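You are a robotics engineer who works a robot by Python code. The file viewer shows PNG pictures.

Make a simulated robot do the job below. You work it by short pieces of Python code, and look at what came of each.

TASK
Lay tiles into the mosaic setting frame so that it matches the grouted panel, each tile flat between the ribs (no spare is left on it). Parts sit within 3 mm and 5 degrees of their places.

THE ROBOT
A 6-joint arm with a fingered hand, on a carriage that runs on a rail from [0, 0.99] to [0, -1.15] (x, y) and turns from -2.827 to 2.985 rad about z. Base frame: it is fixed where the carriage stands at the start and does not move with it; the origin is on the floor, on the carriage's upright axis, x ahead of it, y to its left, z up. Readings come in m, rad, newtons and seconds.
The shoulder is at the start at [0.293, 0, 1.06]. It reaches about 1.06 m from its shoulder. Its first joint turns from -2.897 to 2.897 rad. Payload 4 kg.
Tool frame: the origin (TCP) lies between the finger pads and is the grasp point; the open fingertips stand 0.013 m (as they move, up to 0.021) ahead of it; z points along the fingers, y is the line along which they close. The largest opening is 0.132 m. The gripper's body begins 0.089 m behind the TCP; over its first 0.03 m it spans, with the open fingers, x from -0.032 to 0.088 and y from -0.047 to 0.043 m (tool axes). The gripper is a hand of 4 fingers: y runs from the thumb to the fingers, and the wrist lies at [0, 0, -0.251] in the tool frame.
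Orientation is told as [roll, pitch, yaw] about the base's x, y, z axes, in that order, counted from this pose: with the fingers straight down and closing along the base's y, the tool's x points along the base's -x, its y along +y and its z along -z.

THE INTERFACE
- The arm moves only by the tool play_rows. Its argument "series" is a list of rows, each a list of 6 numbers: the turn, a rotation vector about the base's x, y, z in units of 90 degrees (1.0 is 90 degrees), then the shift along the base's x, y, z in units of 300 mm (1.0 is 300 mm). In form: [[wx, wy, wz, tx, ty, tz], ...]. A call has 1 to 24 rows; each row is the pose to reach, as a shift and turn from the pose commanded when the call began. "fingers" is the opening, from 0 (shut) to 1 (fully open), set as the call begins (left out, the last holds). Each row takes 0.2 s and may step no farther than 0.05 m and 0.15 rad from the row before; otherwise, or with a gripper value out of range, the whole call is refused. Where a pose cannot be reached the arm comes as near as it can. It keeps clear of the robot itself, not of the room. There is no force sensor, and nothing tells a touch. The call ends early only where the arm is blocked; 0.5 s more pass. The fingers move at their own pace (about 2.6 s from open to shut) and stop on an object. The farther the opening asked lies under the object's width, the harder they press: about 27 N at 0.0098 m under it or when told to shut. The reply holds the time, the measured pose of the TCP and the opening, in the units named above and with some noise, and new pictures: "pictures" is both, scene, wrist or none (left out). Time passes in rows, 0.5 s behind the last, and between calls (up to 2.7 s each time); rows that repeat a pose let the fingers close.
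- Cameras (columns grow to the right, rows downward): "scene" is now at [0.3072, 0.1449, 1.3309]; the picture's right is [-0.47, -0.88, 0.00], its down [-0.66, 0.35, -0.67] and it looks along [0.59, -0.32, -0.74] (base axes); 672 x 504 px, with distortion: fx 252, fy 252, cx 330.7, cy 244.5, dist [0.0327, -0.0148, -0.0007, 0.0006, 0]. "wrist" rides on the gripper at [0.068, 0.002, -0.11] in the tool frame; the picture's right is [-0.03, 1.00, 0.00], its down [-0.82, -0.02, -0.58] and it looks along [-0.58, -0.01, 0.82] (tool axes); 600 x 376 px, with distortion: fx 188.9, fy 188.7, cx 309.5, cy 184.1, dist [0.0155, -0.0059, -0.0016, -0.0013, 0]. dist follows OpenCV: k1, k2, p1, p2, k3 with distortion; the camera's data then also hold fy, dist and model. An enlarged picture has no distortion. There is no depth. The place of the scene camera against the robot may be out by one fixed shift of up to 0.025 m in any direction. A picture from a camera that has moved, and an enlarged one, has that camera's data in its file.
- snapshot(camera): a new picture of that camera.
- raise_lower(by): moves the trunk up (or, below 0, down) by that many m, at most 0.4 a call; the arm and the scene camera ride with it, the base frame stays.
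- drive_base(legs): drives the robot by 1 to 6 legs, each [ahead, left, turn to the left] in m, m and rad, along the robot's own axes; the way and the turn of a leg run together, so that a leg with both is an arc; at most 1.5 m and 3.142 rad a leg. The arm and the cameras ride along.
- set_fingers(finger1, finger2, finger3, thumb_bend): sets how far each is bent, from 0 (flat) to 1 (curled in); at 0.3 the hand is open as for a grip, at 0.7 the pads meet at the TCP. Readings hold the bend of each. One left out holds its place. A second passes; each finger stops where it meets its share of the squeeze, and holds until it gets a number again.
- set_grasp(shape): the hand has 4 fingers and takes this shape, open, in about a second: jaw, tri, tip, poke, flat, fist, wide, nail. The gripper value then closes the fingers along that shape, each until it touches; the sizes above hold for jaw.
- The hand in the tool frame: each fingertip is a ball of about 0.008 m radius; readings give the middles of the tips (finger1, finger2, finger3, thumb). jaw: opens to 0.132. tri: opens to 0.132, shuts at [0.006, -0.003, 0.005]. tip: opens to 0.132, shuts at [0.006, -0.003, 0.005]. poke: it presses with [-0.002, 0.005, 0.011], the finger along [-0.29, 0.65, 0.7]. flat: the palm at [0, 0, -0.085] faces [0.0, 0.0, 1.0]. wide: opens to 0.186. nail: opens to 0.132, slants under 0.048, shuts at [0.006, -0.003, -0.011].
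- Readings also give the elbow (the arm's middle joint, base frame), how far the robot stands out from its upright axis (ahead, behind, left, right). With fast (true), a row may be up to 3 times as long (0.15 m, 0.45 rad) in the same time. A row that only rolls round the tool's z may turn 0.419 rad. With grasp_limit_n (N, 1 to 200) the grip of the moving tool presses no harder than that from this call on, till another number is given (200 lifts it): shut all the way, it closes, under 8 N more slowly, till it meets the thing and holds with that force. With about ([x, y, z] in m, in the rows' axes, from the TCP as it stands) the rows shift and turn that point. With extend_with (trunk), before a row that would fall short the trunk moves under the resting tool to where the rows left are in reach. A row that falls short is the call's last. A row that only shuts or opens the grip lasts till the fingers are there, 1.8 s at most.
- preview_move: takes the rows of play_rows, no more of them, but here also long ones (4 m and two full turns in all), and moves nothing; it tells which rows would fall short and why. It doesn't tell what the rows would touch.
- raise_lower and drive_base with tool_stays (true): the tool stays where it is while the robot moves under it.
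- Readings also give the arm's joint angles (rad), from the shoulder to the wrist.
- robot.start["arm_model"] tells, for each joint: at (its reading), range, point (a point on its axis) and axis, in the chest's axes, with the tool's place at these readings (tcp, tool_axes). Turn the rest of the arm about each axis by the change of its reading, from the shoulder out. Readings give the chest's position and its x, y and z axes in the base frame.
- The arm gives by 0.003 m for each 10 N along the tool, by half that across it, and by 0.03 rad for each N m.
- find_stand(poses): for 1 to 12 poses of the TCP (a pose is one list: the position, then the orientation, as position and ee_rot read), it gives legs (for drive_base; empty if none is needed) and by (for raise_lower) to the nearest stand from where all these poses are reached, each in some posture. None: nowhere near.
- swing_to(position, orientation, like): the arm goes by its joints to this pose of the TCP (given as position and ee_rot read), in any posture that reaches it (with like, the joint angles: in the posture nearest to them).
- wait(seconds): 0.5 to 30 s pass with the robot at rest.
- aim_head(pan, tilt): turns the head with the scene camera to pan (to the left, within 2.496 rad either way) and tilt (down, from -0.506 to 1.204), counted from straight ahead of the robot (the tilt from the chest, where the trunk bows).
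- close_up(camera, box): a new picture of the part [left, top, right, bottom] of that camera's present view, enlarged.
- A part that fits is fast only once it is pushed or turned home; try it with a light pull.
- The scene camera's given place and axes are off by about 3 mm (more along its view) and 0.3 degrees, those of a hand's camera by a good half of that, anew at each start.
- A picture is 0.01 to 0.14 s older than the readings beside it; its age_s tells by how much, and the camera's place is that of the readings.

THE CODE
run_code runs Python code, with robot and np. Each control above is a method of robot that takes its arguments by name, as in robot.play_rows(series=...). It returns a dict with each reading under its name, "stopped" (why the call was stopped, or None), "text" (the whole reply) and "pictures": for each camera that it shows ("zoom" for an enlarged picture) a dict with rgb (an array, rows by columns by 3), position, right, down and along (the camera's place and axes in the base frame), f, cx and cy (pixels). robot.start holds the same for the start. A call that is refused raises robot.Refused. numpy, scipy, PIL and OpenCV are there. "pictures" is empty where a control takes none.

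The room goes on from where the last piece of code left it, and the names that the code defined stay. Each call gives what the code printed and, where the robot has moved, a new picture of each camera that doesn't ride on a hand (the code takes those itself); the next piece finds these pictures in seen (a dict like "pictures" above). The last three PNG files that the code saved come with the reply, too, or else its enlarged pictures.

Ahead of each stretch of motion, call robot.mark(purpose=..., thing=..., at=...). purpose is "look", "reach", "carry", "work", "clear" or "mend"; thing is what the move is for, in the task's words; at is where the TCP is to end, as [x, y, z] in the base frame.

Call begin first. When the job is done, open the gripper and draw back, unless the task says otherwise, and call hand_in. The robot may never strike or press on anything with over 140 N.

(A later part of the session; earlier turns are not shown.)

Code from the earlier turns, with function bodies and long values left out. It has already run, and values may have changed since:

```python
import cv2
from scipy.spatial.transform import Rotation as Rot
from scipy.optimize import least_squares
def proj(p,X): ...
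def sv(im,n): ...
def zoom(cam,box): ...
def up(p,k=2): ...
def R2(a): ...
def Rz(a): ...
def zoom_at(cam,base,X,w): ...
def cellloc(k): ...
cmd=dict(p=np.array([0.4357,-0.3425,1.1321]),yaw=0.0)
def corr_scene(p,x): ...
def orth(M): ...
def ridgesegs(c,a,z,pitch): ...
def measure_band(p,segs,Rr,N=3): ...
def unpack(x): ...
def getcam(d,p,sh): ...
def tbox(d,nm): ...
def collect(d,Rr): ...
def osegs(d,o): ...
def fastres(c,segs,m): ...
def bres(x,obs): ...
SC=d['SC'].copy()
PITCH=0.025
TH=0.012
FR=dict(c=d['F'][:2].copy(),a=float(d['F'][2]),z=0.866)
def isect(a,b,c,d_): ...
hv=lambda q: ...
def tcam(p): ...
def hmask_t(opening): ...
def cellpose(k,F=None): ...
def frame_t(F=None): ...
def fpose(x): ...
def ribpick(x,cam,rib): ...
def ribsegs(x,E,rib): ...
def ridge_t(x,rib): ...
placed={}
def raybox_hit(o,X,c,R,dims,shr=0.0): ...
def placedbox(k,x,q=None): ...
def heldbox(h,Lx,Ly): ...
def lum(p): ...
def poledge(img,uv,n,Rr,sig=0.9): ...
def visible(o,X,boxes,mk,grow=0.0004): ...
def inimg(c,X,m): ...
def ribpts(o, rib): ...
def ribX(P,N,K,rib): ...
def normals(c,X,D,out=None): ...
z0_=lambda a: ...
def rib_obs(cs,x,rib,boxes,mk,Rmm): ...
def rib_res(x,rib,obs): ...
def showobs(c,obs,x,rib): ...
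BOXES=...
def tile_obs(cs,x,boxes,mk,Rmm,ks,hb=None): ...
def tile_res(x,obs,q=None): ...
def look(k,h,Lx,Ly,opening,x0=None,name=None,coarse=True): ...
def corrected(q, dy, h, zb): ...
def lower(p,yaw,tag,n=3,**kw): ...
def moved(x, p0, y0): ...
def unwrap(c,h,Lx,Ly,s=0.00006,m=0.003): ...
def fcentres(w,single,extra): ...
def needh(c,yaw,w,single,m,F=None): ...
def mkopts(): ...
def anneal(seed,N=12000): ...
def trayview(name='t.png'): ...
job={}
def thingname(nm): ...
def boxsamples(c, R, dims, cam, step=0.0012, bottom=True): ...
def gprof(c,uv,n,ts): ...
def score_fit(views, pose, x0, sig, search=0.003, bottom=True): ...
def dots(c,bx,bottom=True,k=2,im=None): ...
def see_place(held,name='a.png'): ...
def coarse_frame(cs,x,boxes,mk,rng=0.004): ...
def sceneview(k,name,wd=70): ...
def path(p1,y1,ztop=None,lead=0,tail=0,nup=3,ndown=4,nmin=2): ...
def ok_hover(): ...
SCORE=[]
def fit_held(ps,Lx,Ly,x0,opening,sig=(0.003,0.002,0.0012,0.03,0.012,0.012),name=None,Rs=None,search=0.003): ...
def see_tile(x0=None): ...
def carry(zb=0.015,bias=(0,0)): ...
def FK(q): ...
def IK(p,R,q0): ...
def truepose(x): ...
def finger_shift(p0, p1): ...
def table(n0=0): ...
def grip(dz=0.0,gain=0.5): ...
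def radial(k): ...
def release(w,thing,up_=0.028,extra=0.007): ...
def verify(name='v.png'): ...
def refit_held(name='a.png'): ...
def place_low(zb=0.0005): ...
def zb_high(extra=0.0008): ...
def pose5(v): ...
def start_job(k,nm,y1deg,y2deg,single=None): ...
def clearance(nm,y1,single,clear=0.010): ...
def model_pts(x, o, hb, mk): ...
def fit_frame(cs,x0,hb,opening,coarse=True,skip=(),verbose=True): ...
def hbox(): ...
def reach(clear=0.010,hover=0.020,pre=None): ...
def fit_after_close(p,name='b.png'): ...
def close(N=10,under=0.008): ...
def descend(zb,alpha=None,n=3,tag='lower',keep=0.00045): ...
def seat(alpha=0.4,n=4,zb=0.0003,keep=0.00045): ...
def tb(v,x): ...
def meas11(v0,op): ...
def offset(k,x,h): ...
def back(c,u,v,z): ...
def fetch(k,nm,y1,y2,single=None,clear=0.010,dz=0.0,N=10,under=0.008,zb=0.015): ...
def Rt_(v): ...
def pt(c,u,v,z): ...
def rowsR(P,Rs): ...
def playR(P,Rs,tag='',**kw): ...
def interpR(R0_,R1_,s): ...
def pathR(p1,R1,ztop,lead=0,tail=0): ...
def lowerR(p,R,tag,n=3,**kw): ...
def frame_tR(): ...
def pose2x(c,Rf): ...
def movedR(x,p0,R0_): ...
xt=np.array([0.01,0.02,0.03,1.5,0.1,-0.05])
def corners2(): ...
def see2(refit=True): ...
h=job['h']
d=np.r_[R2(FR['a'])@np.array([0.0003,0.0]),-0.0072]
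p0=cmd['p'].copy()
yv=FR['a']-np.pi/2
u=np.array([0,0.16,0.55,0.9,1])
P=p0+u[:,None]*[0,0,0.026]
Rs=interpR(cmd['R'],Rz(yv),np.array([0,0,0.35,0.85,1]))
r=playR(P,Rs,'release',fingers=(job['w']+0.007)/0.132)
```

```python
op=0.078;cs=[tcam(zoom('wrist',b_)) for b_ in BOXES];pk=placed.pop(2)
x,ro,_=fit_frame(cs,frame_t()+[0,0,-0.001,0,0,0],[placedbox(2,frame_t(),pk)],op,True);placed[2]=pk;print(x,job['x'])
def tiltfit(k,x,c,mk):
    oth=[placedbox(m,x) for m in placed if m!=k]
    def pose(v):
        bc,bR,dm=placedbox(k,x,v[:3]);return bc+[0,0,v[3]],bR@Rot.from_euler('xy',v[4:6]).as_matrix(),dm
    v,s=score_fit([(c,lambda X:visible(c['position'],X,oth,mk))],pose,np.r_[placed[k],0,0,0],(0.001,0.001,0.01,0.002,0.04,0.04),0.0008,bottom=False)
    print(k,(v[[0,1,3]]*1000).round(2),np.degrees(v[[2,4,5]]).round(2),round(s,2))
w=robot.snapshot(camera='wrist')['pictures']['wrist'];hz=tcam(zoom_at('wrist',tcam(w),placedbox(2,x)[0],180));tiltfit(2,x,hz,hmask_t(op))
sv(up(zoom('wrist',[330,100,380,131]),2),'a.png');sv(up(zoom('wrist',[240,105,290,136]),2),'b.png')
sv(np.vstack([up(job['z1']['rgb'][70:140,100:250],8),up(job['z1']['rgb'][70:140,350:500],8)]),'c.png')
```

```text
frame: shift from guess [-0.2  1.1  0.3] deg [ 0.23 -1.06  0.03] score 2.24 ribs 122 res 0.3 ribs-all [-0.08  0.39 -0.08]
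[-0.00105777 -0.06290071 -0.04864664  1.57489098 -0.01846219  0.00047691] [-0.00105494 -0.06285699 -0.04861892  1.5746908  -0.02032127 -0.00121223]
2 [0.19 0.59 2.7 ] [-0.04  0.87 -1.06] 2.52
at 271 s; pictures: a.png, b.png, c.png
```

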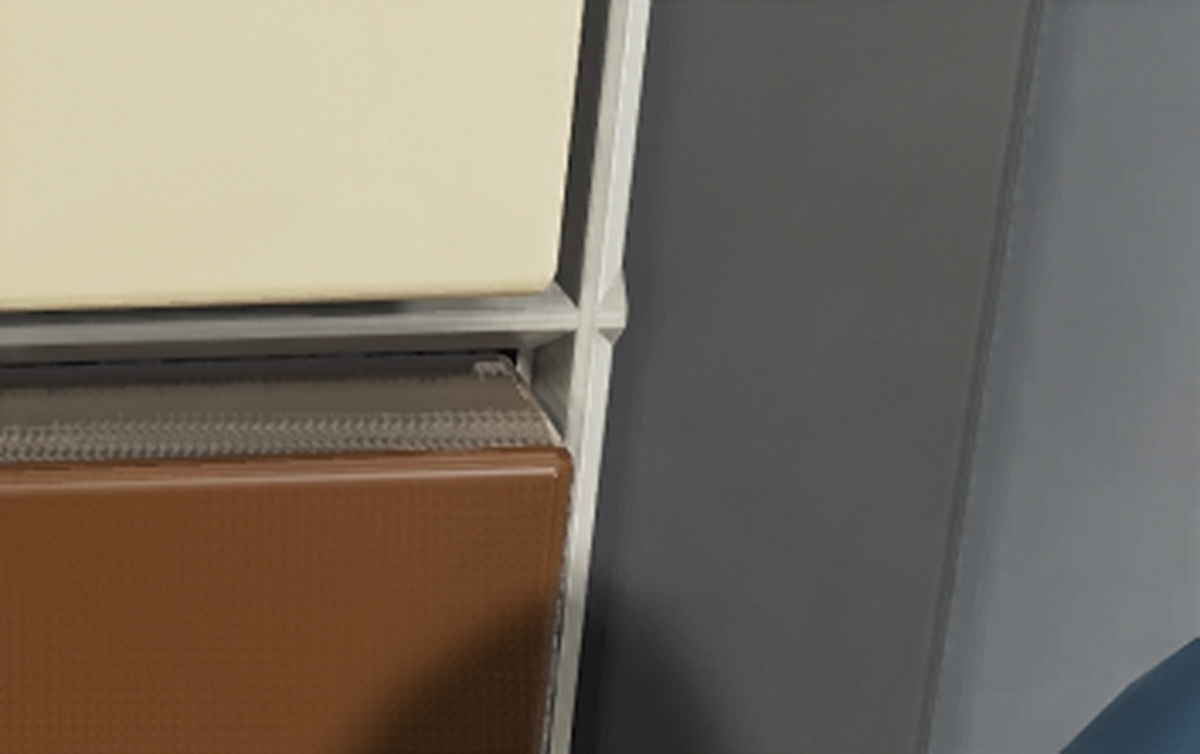

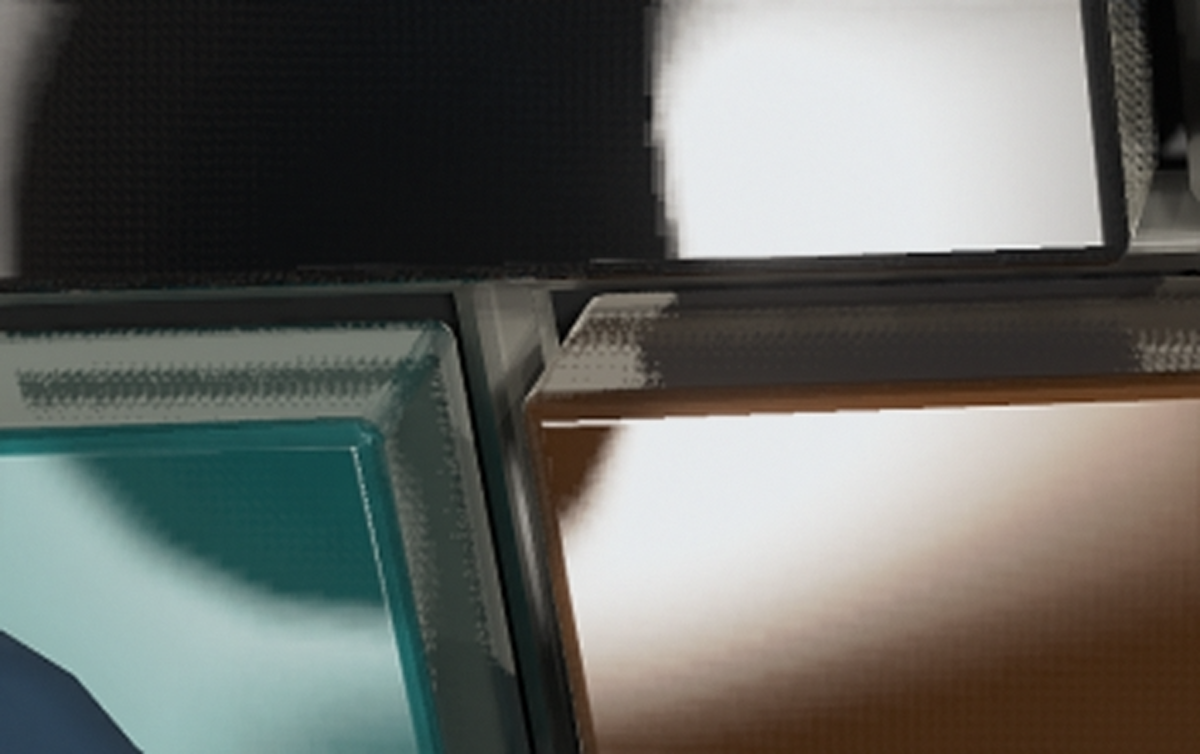

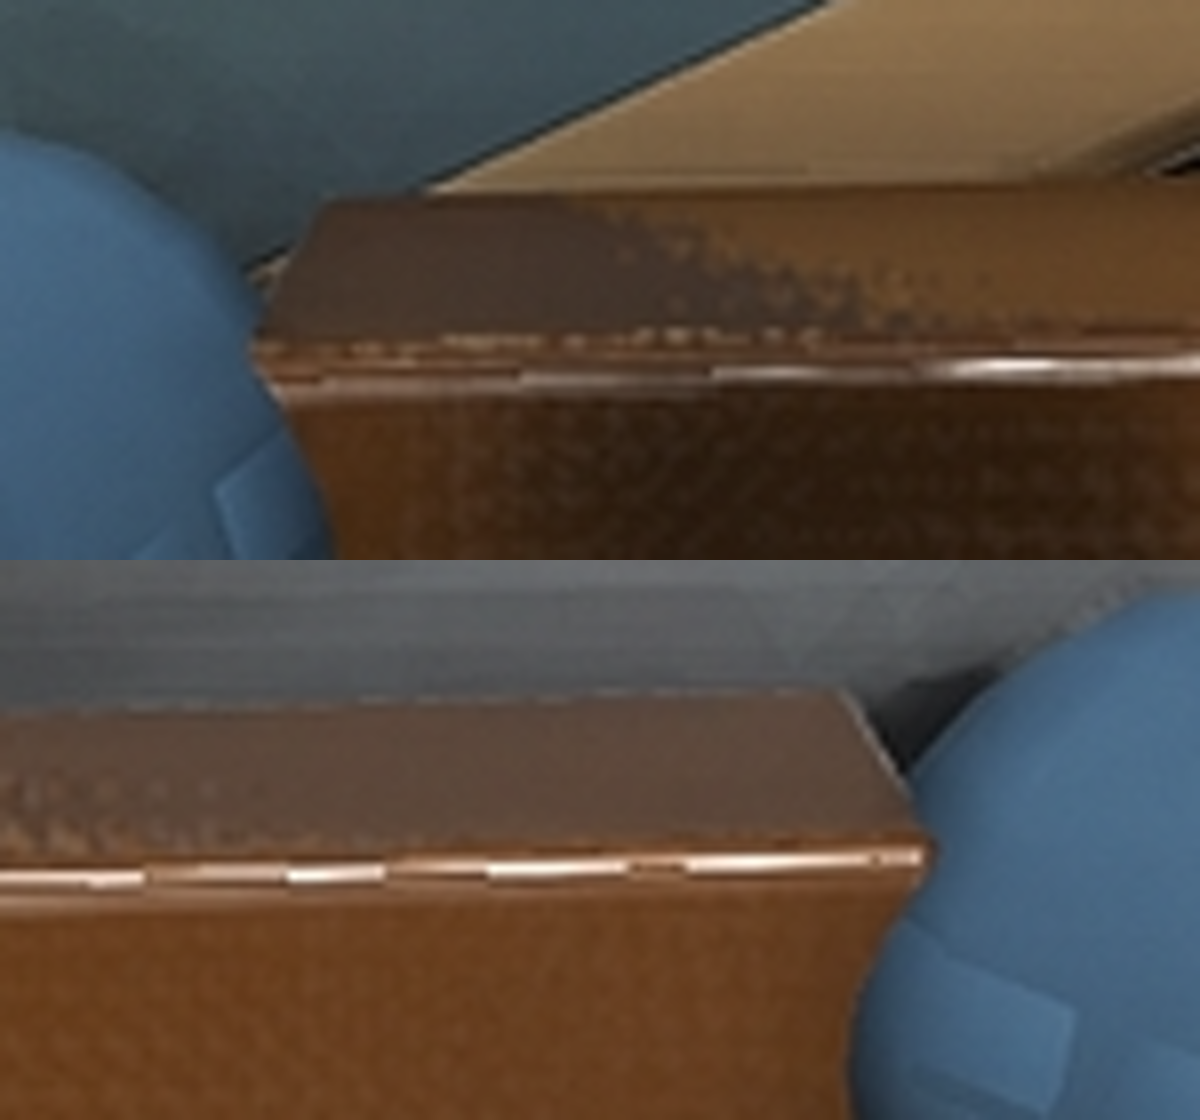

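```python
def scene_overlay(ks,center,wd,name,q0=True):
    base=corr_scene(robot.snapshot(camera='scene')['pictures']['scene'],SC)
    zc=corr_scene(zoom_at('scene',base,np.r_[center,0.878],wd),SC);im=up(zc,2);xb=np.r_[FR['c'],FR['z'],FR['a'],0,0]
    for k in ks:
        bc,bR,dm=placedbox(k,xb,np.zeros(3) if q0 else None)
        for sx in(-1,1):
            for sy in(-1,1):
                X=bc+bR@[sx*dm[0]/2,sy*dm[1]/2,0];cv2.circle(im,tuple(np.round(((proj(zc,X)+.5)*2-.5)*16).astype(int)),40,(255,0,0),-1,cv2.LINE_AA,4)
    sv(im,name);return zc
zc=scene_overlay(placed,cellpose(2)[0],44,'s.png')
im=up(tcam(zoom('wrist',[180,0,440,163])),2);c=tcam(zoom('wrist',[180,60,440,223]));im=up(c,2)
for k in placed: dots(c,placedbox(k,x),False,im=im)
sv(im,'v.png')
```

```text
at 271 s; pictures: s.png, v.png
```

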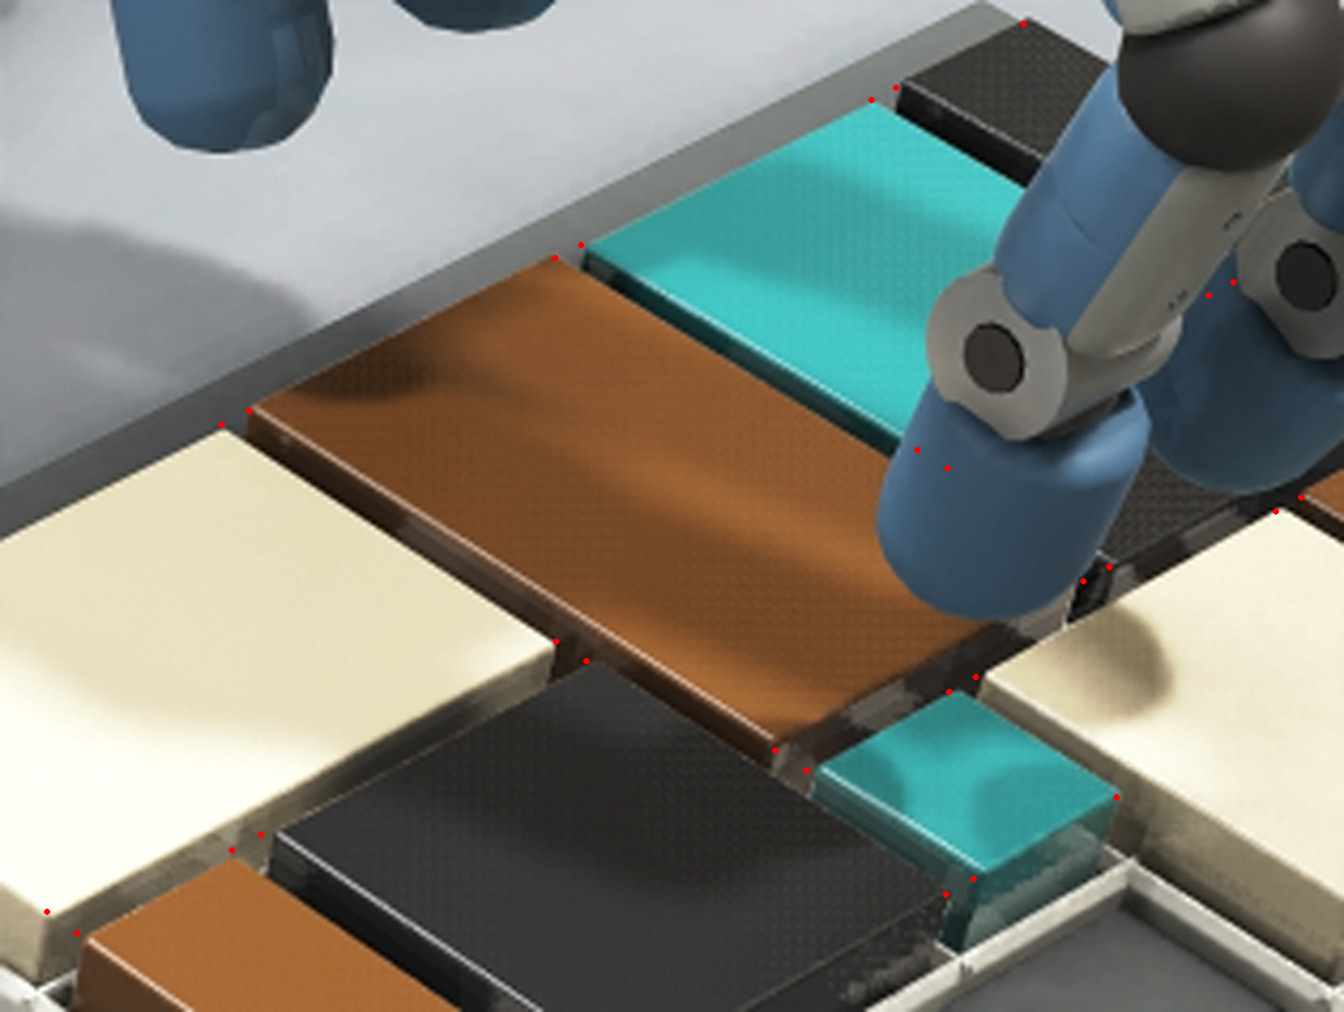

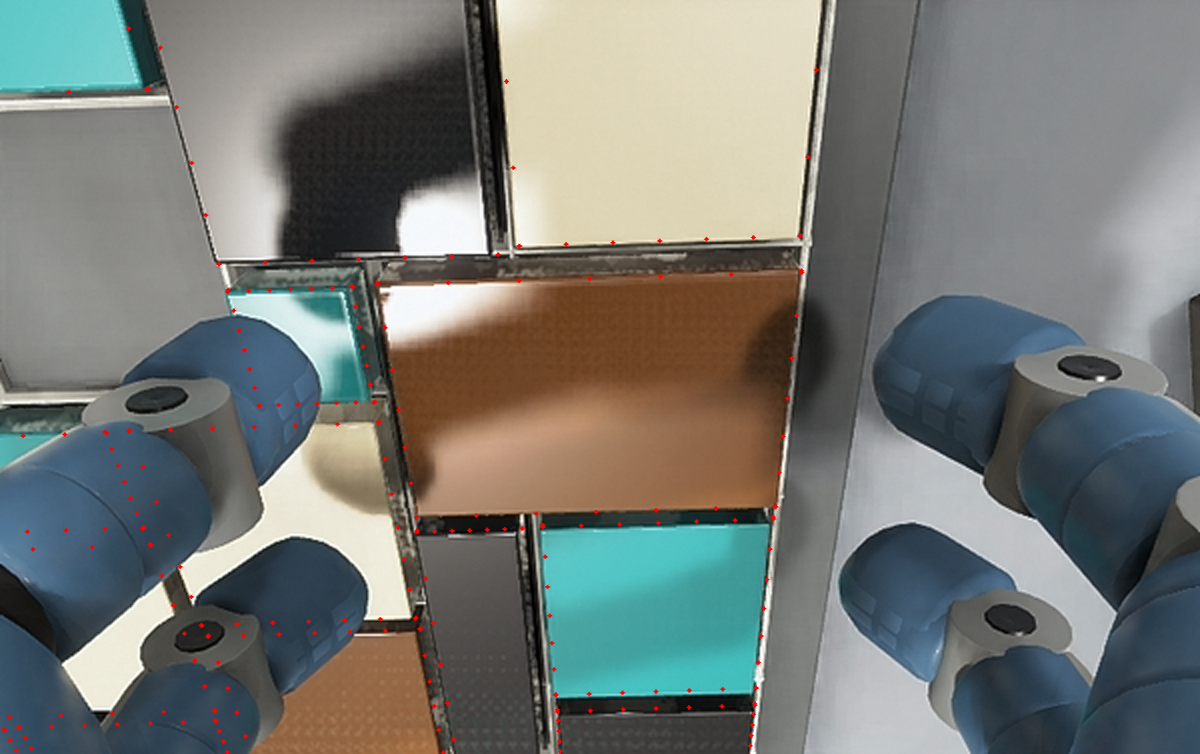

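```python
placed[2]=np.array([0.0002,-0.0003,0.])
start_job(12,'Br22a',-93,-81,True);reach(0.010)
if ok_hover():
    dz=-0.0012+0.5*(job['h'][2]+0.0252);print('dz',dz);grip(dz)
    sv(dots(tcam(job['z0']),heldbox(job['hpre'],job['l'],job['w'])),'b.png')
```

```text
reach t 274.3 n 17 err mm [ 0.4 -0.9  0.4] rot [ 0.001 -0.004] 0.003 open 0.0559 stop None
held mm [-19.06   1.09 -24.77] deg [-0.11  0.    0.01] score 2.26
dz -0.0009870574961329574
down t 275.3 n 3 err mm [ 0.7 -0.3 -1.3] rot [ 0.001 -0.004] 0.004 open 0.0559 stop None
held mm [-20.1    1.72  -3.83] deg [-0.2   0.01 -0.01] score 2.06
at 275 s; pictures: scene, h.png, b.png
```

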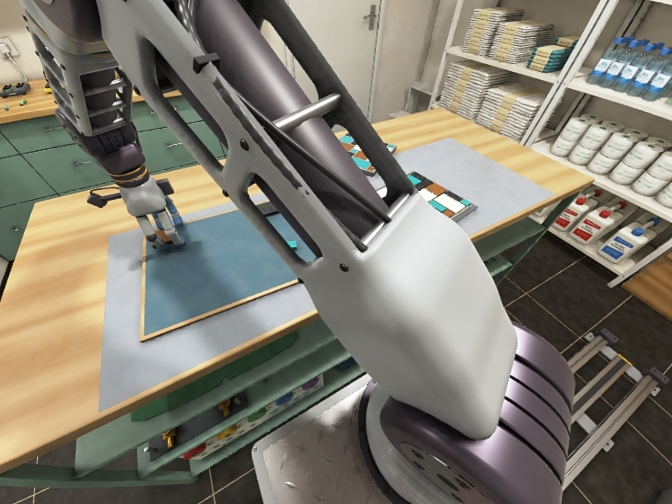

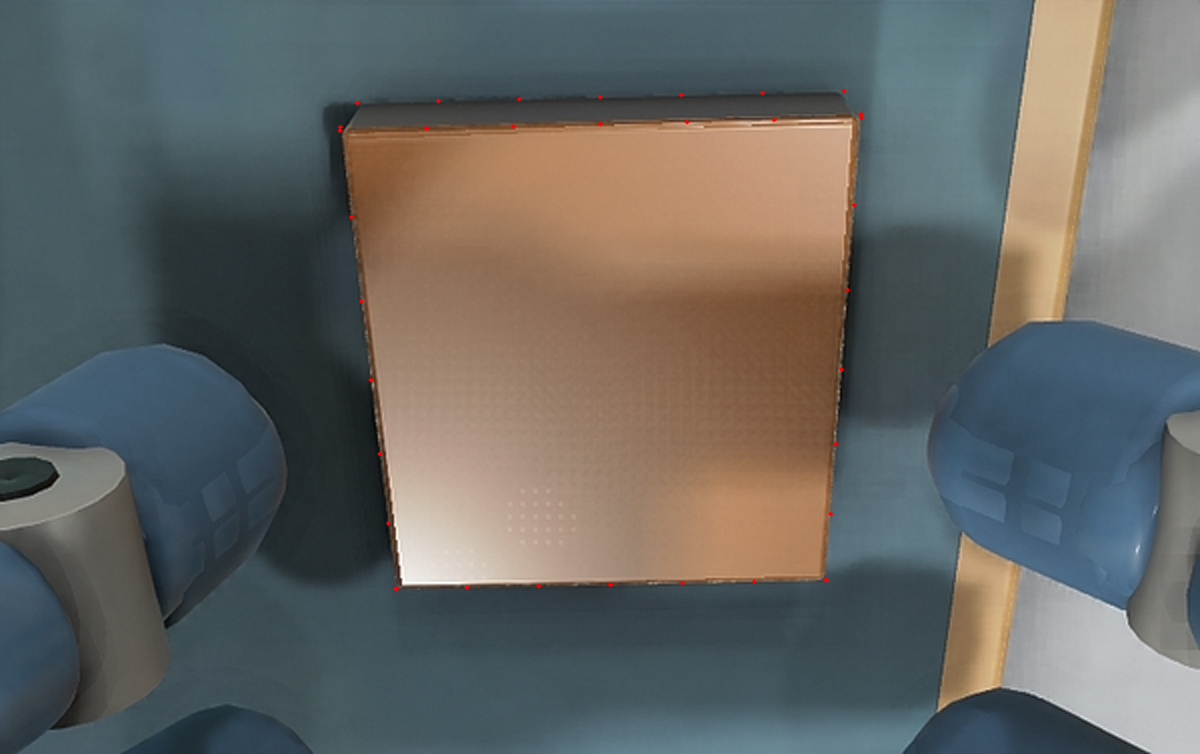

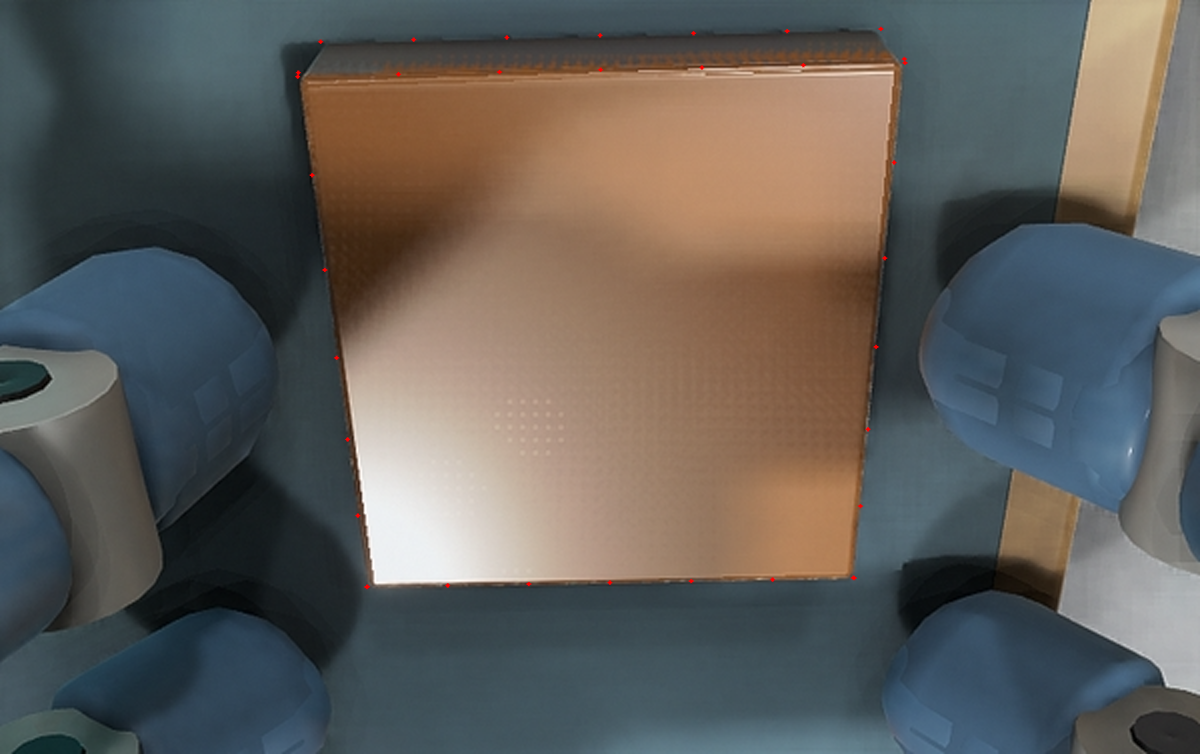

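```python
close(13,0.010)
if SCORE[-1]>1.5 and job['h'][2]>-0.005:
    carry(0.0165,bias=R2(FR['a'])@np.array([-0.0005,0.0003]));refit_held();job['off']=offset(12,job['x'],job['h']);print(job['x'],zb_high(0.0018));sceneview(12,'s.png',60)
```

```text
close t 276.4 n 1 err mm [ 0.7 -0.3 -1.4] rot [ 0.001 -0.004] 0.004 open 0.0375 stop None
[[0.0177, 0.0291, 0.0049], [-0.0188, 0.0159, 0.0019], [-0.0185, -0.0149, 0.0022], [0.0179, -0.0283, 0.0052]]
held mm [-20.13   0.99  -3.52] deg [-0.17  0.05 -0.  ] score 2.1
carry t 281.1 n 21 err mm [1.3 1.4 0.2] rot [ 0.    -0.004] 0.002 open 0.0367 stop None
frame: shift from guess [-0.1 -0.4  0.2] deg [ 0.06 -0.01  0.11] score 2.19 ribs 70 res 0.16 ribs-all [ 0.   -0.09  0.15]
offset in frame axes mm [-0.05  0.3  16.29] yaw -0.06 tilt [-0.07  0.12]
   against the aim [ 0.3  -0.05]
pads [0.62 0.35]
slip mm [ 0.05 -0.09] side 0.49 pitch -0.03 score 2.3
offset in frame axes mm [ 0.43  0.25 16.2 ] yaw -0.06 tilt [-0.07  0.14]
   against the aim [ 0.78 -0.1 ]
[ 0.00519215  0.02600175 -0.0318627   1.5688167  -0.00024204  0.00197246] 0.011193504828465267
at 281 s; pictures: scene, b.png, a.png, s.png
```

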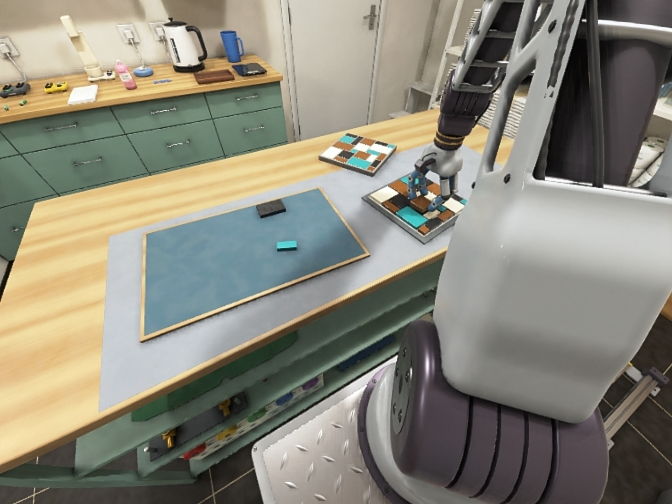

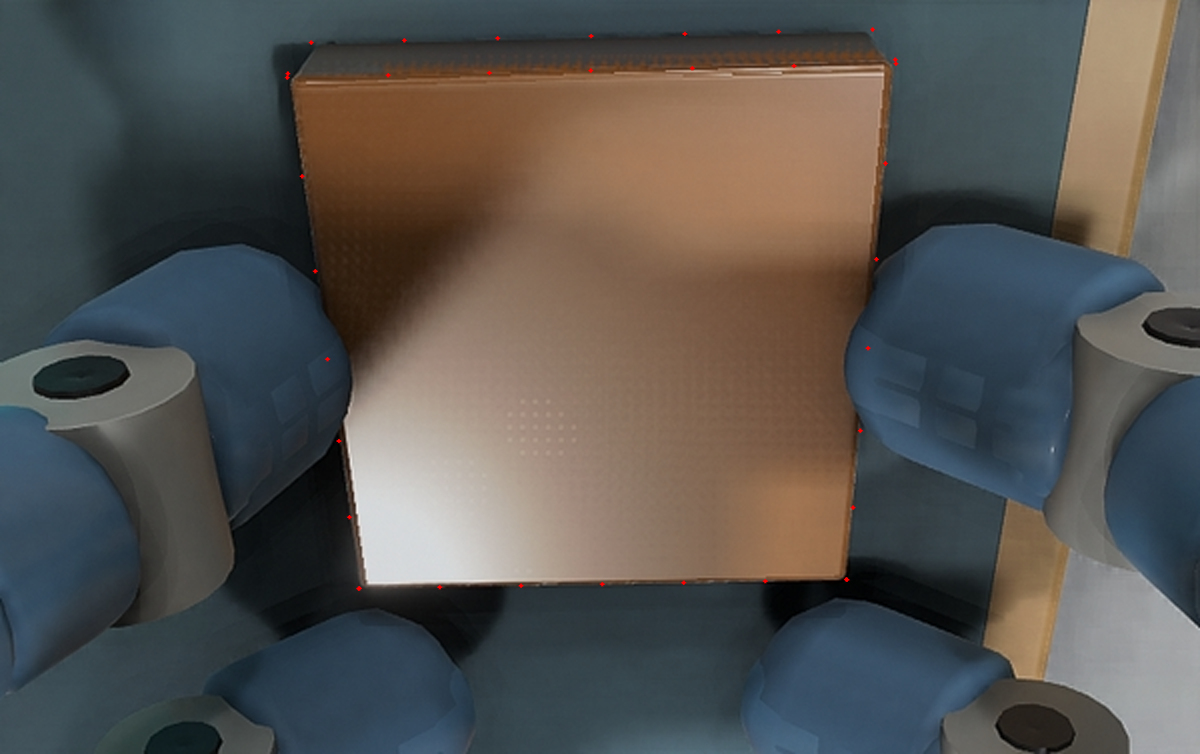

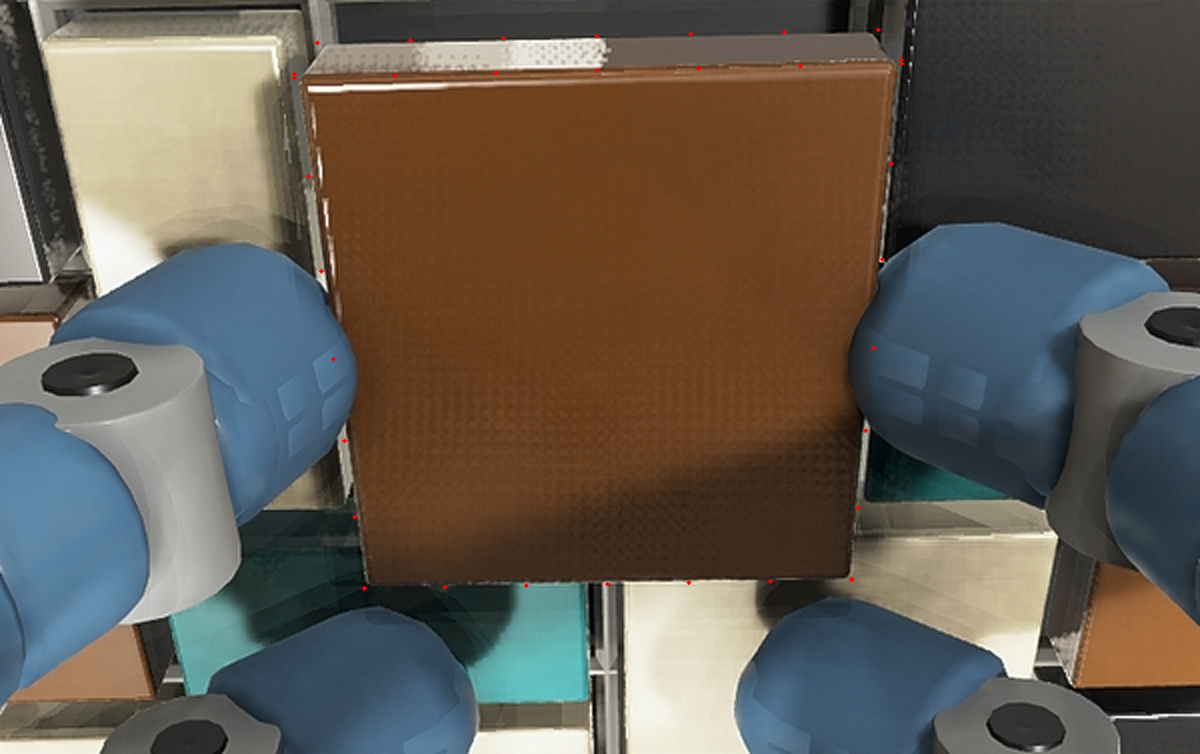

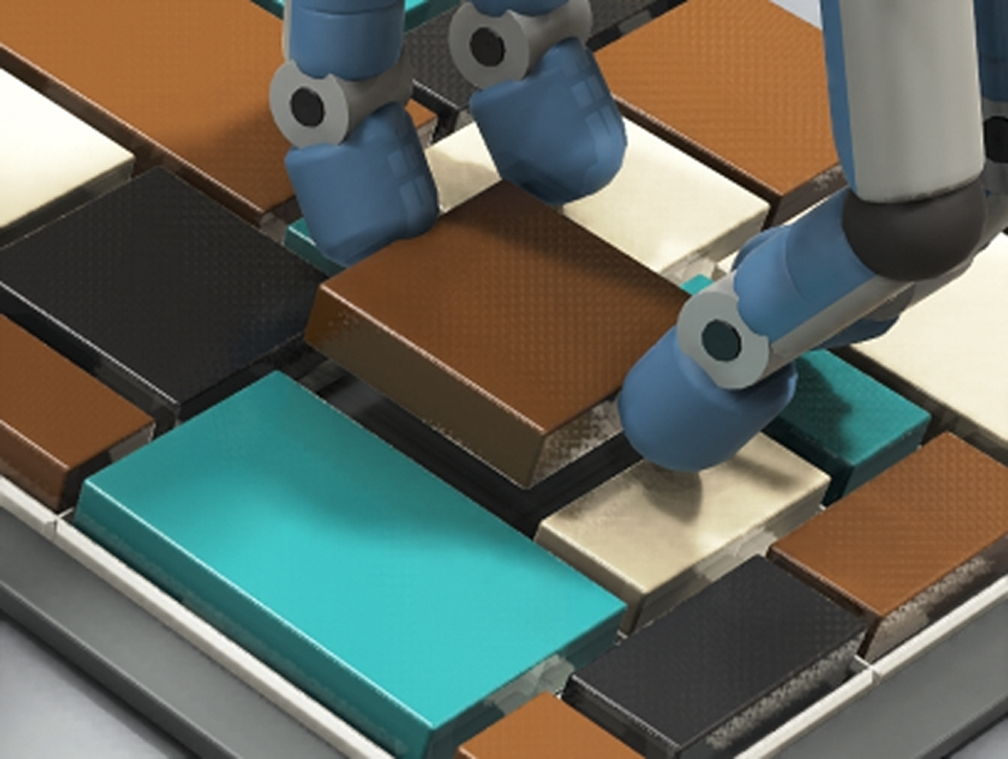

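```python
hz=zoom('wrist',hbox());c=tcam(hz);c1=tcam(job['z1'])
rows=[]
for p_ in (job['z1'],hz):
    im=p_['rgb'];rows.append(np.hstack([up(im[10:60,135:185],6),up(im[8:58,415:465],6),up(im[260:310,160:210],6),up(im[260:310,400:450],6)]))
im=np.vstack(rows)
for i in range(0,1200,60): im[:,i]=(im[:,i]*0.6+np.array([100,0,0])).astype(np.uint8)
for i in range(0,600,60): im[i]=(im[i]*0.6+np.array([100,0,0])).astype(np.uint8)
sv(im,'c.png')
for p_ in (job['z1'],hz):
    fit_held([p_],job['l'],job['w'],job['h'],job['op'],sig=(0.001,0.001,0.002,0.02,0.01,0.04),search=0.0008)
print(job['h'])
```

```text
held mm [-20.37   1.03  -3.66] deg [ 0.02  0.12 -1.48] score 2.22
held mm [-19.77   1.53  -4.04] deg [-0.61 -0.12  0.43] score 2.36
[-0.02007723  0.0014781  -0.0036065  -0.00299061  0.00095666 -0.00053856]
at 281 s; pictures: c.png
```

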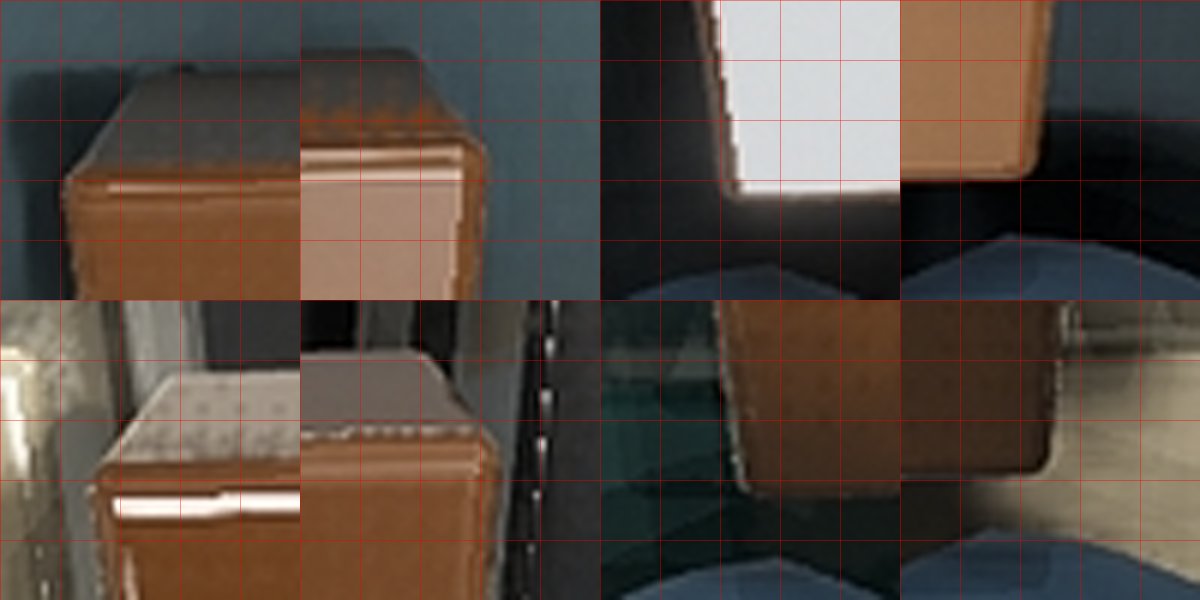

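```python
h1=np.array([-0.02013,0.00099,-0.00352,np.radians(-0.17),0.0,0.0])
Lc=np.array([(-.0227,-.0227,0),(-.0227,.0227,0),(.0227,-.0227,0),(.0227,.0227,0),(-.0227,-.0227,-TH),(-.0227,.0227,-TH)])
def pc(h,c=c1): hc,hR,_=heldbox(h,0,0);return proj(c,Lc@hR.T+hc)
dobs=np.array([(27,-12),(10,-7),(17,-4),(17,-5),(30,5),(8,3)])/6.
W_=np.ones((6,2));W_[4:,0]=0.3
s=least_squares(lambda d:np.r_[((pc(h1+d)-pc(h1)-dobs)*W_).ravel()/0.4,d/[.001,.001,.001,.01,.01,.05]],np.zeros(6),x_scale=[.001]*3+[.02]*3)
print((s.x[:3]*1000).round(2),np.degrees(s.x[3:]).round(2),s.fun.round(1))
job['h']=h1+s.x;job['off']=offset(12,job['x'],job['h']);sv(dots(c,heldbox(job['h'],job['l'],job['w'])),'a.png');Z12=hz;H12=job['h'].copy()
```

```text
[ 0.07  0.49 -0.8 ] [ 0.03  0.09 -1.29] [ 0.6  1.1 -0.  -1.   0.2  0.2 -0.9  0.8 -0.3 -0.9  0.2 -0.1  0.1  0.5 -0.8  0.1  0.2 -0.5]
offset in frame axes mm [ 0.44 -0.04 15.49] yaw -0.02 tilt [-0.11  1.41]
   against the aim [ 0.79 -0.39]
at 281 s; pictures: a.png
```

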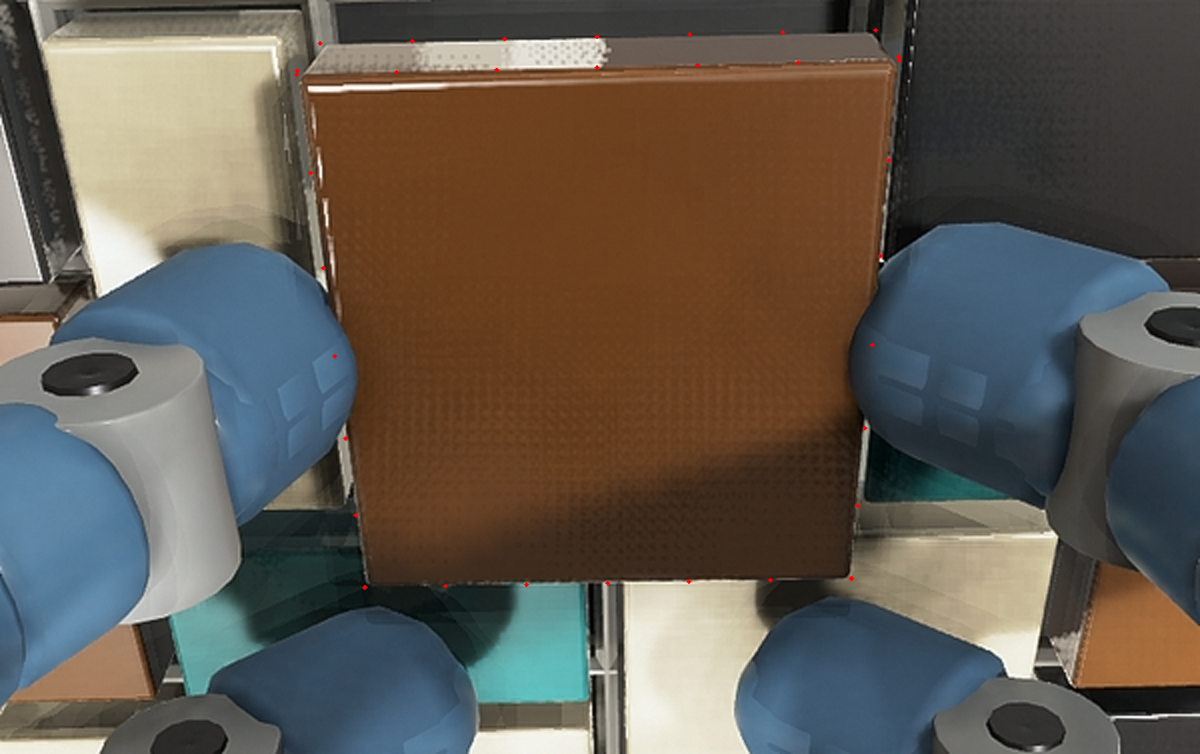

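```python
q=job['off'][0];d=R2(FR['a'])@(-q[:2]*0.85+np.array([-0.0003,0.0002]));p=cmd['p']+np.r_[d,zb_high(0.0019)-q[2]];print(d,zb_high(0.0019))
r=lower(p,cmd['yaw'],'lower',n=3);print(r['fingertips'])
def cmp12():
    global hz
    hz=zoom('wrist',hbox());rows=[]
    for p_ in (Z12,hz):
        im=p_['rgb'];rows.append(np.hstack([up(im[10:60,135:185],6),up(im[8:58,415:465],6),up(im[260:310,160:210],6),up(im[260:310,400:450],6)]))
    im=np.vstack(rows)
    for i in range(0,1200,60): im[:,i]=(im[:,i]*0.6+np.array([100,0,0])).astype(np.uint8)
    for i in range(0,600,60): im[i]=(im[i]*0.6+np.array([100,0,0])).astype(np.uint8)
    sv(im,'c.png');print('side',finger_shift(Z12,tcam(hz))*1000)
see_place(False);cmp12();sceneview(12,'s.png',45)
```

```text
[-0.00104488  0.0003709 ] 0.010582761023824688
lower t 282.2 n 3 err mm [ 0.5  1.5 -0.2] rot [ 0.001 -0.004] 0.002 open 0.0376 stop None
[[0.0177, 0.0291, 0.0049], [-0.0178, 0.0232, 0.0042], [-0.0176, -0.0214, 0.0048], [0.0179, -0.0298, 0.0064]]
frame: shift from guess [-0.5  0.6  0.2] deg [-0.03 -0.03 -0.03] score 2.2 ribs 74 res 0.12 ribs-all [-0.02 -0.1   0.14]
offset in frame axes mm [-1.15 -0.01 10.37] yaw 0.0 tilt [-0.14  1.38]
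   against the aim [-0.8  -0.36]
pads [-0.53 -0.27]
side -0.3988005463026083
at 282 s; pictures: scene, a.png, c.png, s.png
```

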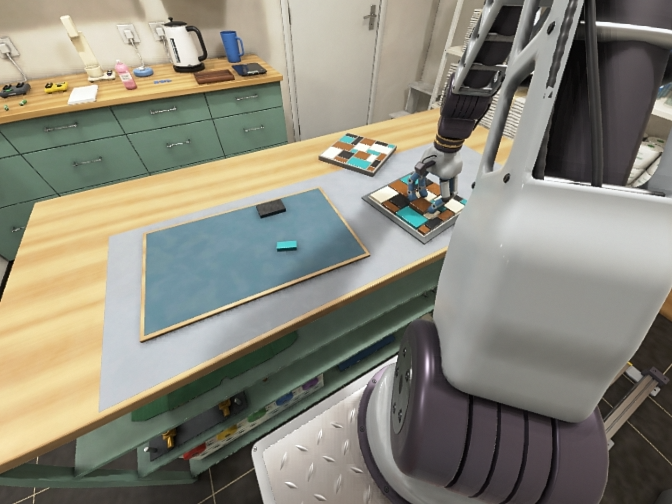

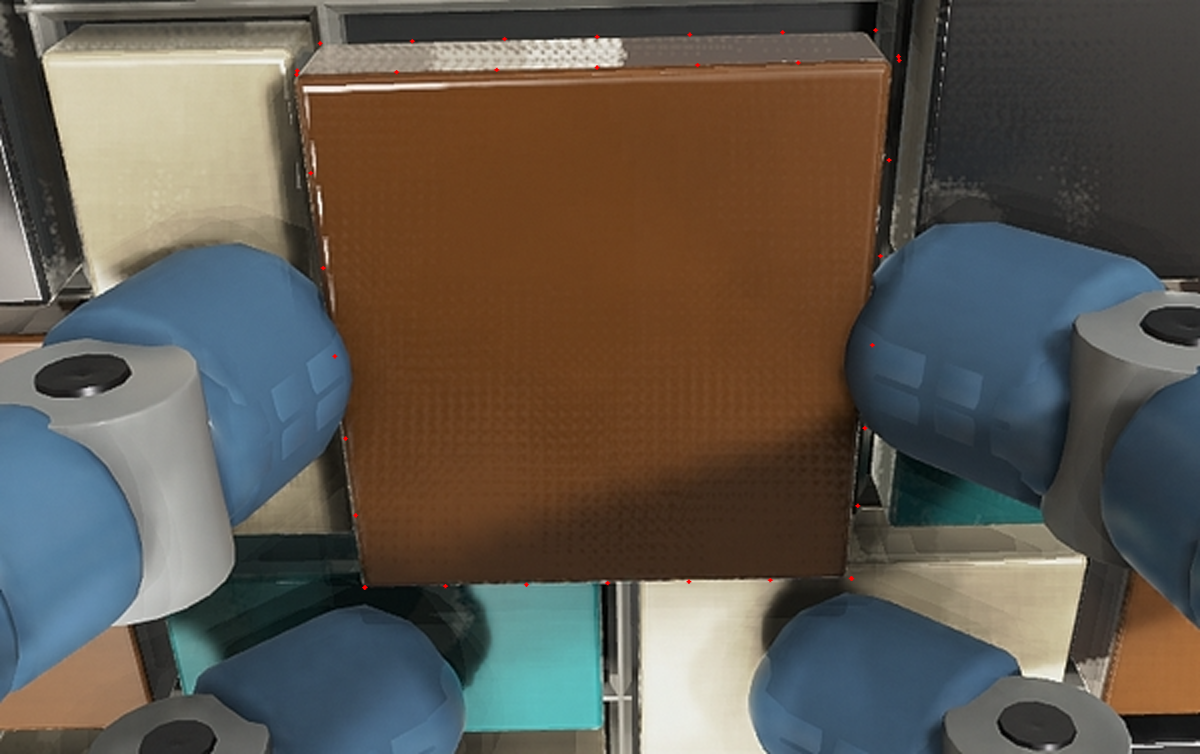

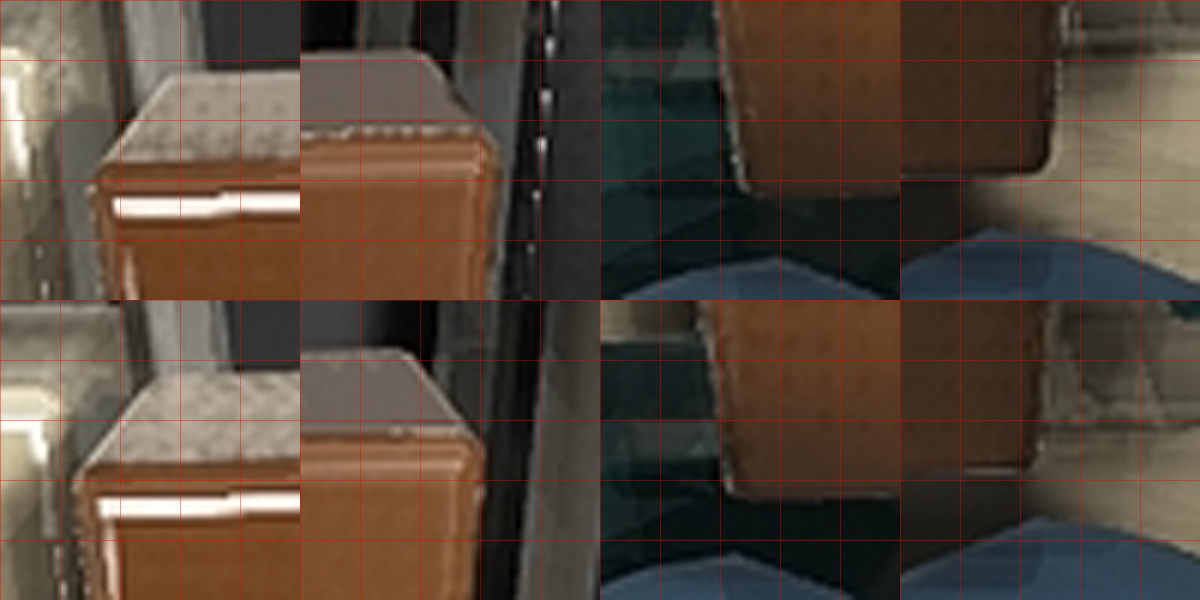

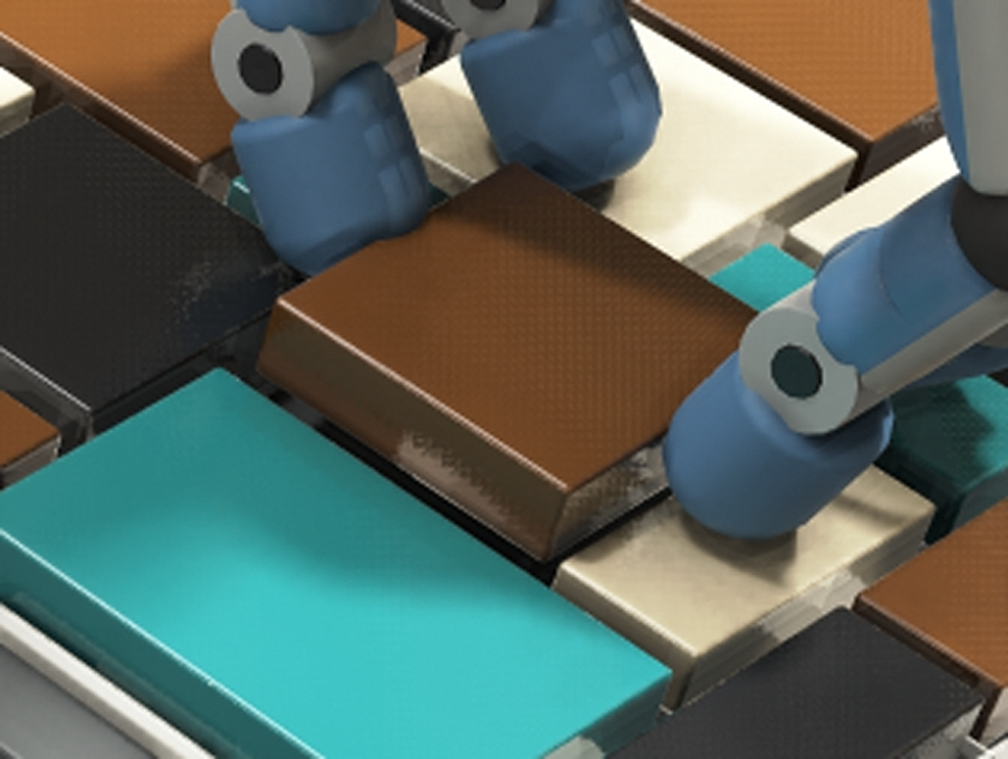

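```python
d=R2(FR['a'])@np.array([0.0009,0.0003]);r=lower(cmd['p']+np.r_[d,0.0002],cmd['yaw'],'lower',n=1);print(r['fingertips'])
job['h']=H12.copy();job['h'][1]+=finger_shift(Z12,tcam(zoom('wrist',hbox())));see_place(False);cmp12()
```

```text
lower t 282.9 n 1 err mm [0.2 1.1 0.1] rot [ 0.    -0.004] 0.002 open 0.0352 stop None
[[0.0177, 0.0291, 0.0049], [-0.0178, 0.0191, 0.0048], [-0.0187, -0.0191, 0.0041], [0.0188, -0.0275, 0.0057]]
pads [ 0.04 -0.4 ]
frame: shift from guess [0.4 0.4 0.2] deg [ 0.04 -0.01 -0.  ] score 2.19 ribs 75 res 0.13 ribs-all [-0.03 -0.1   0.14]
offset in frame axes mm [-0.82  0.65 10.36] yaw -0.03 tilt [-0.14  1.38]
   against the aim [-0.47  0.3 ]
pads [ 0.04 -0.4 ]
side -0.17699983710625455
at 283 s; pictures: scene, a.png, c.png
```

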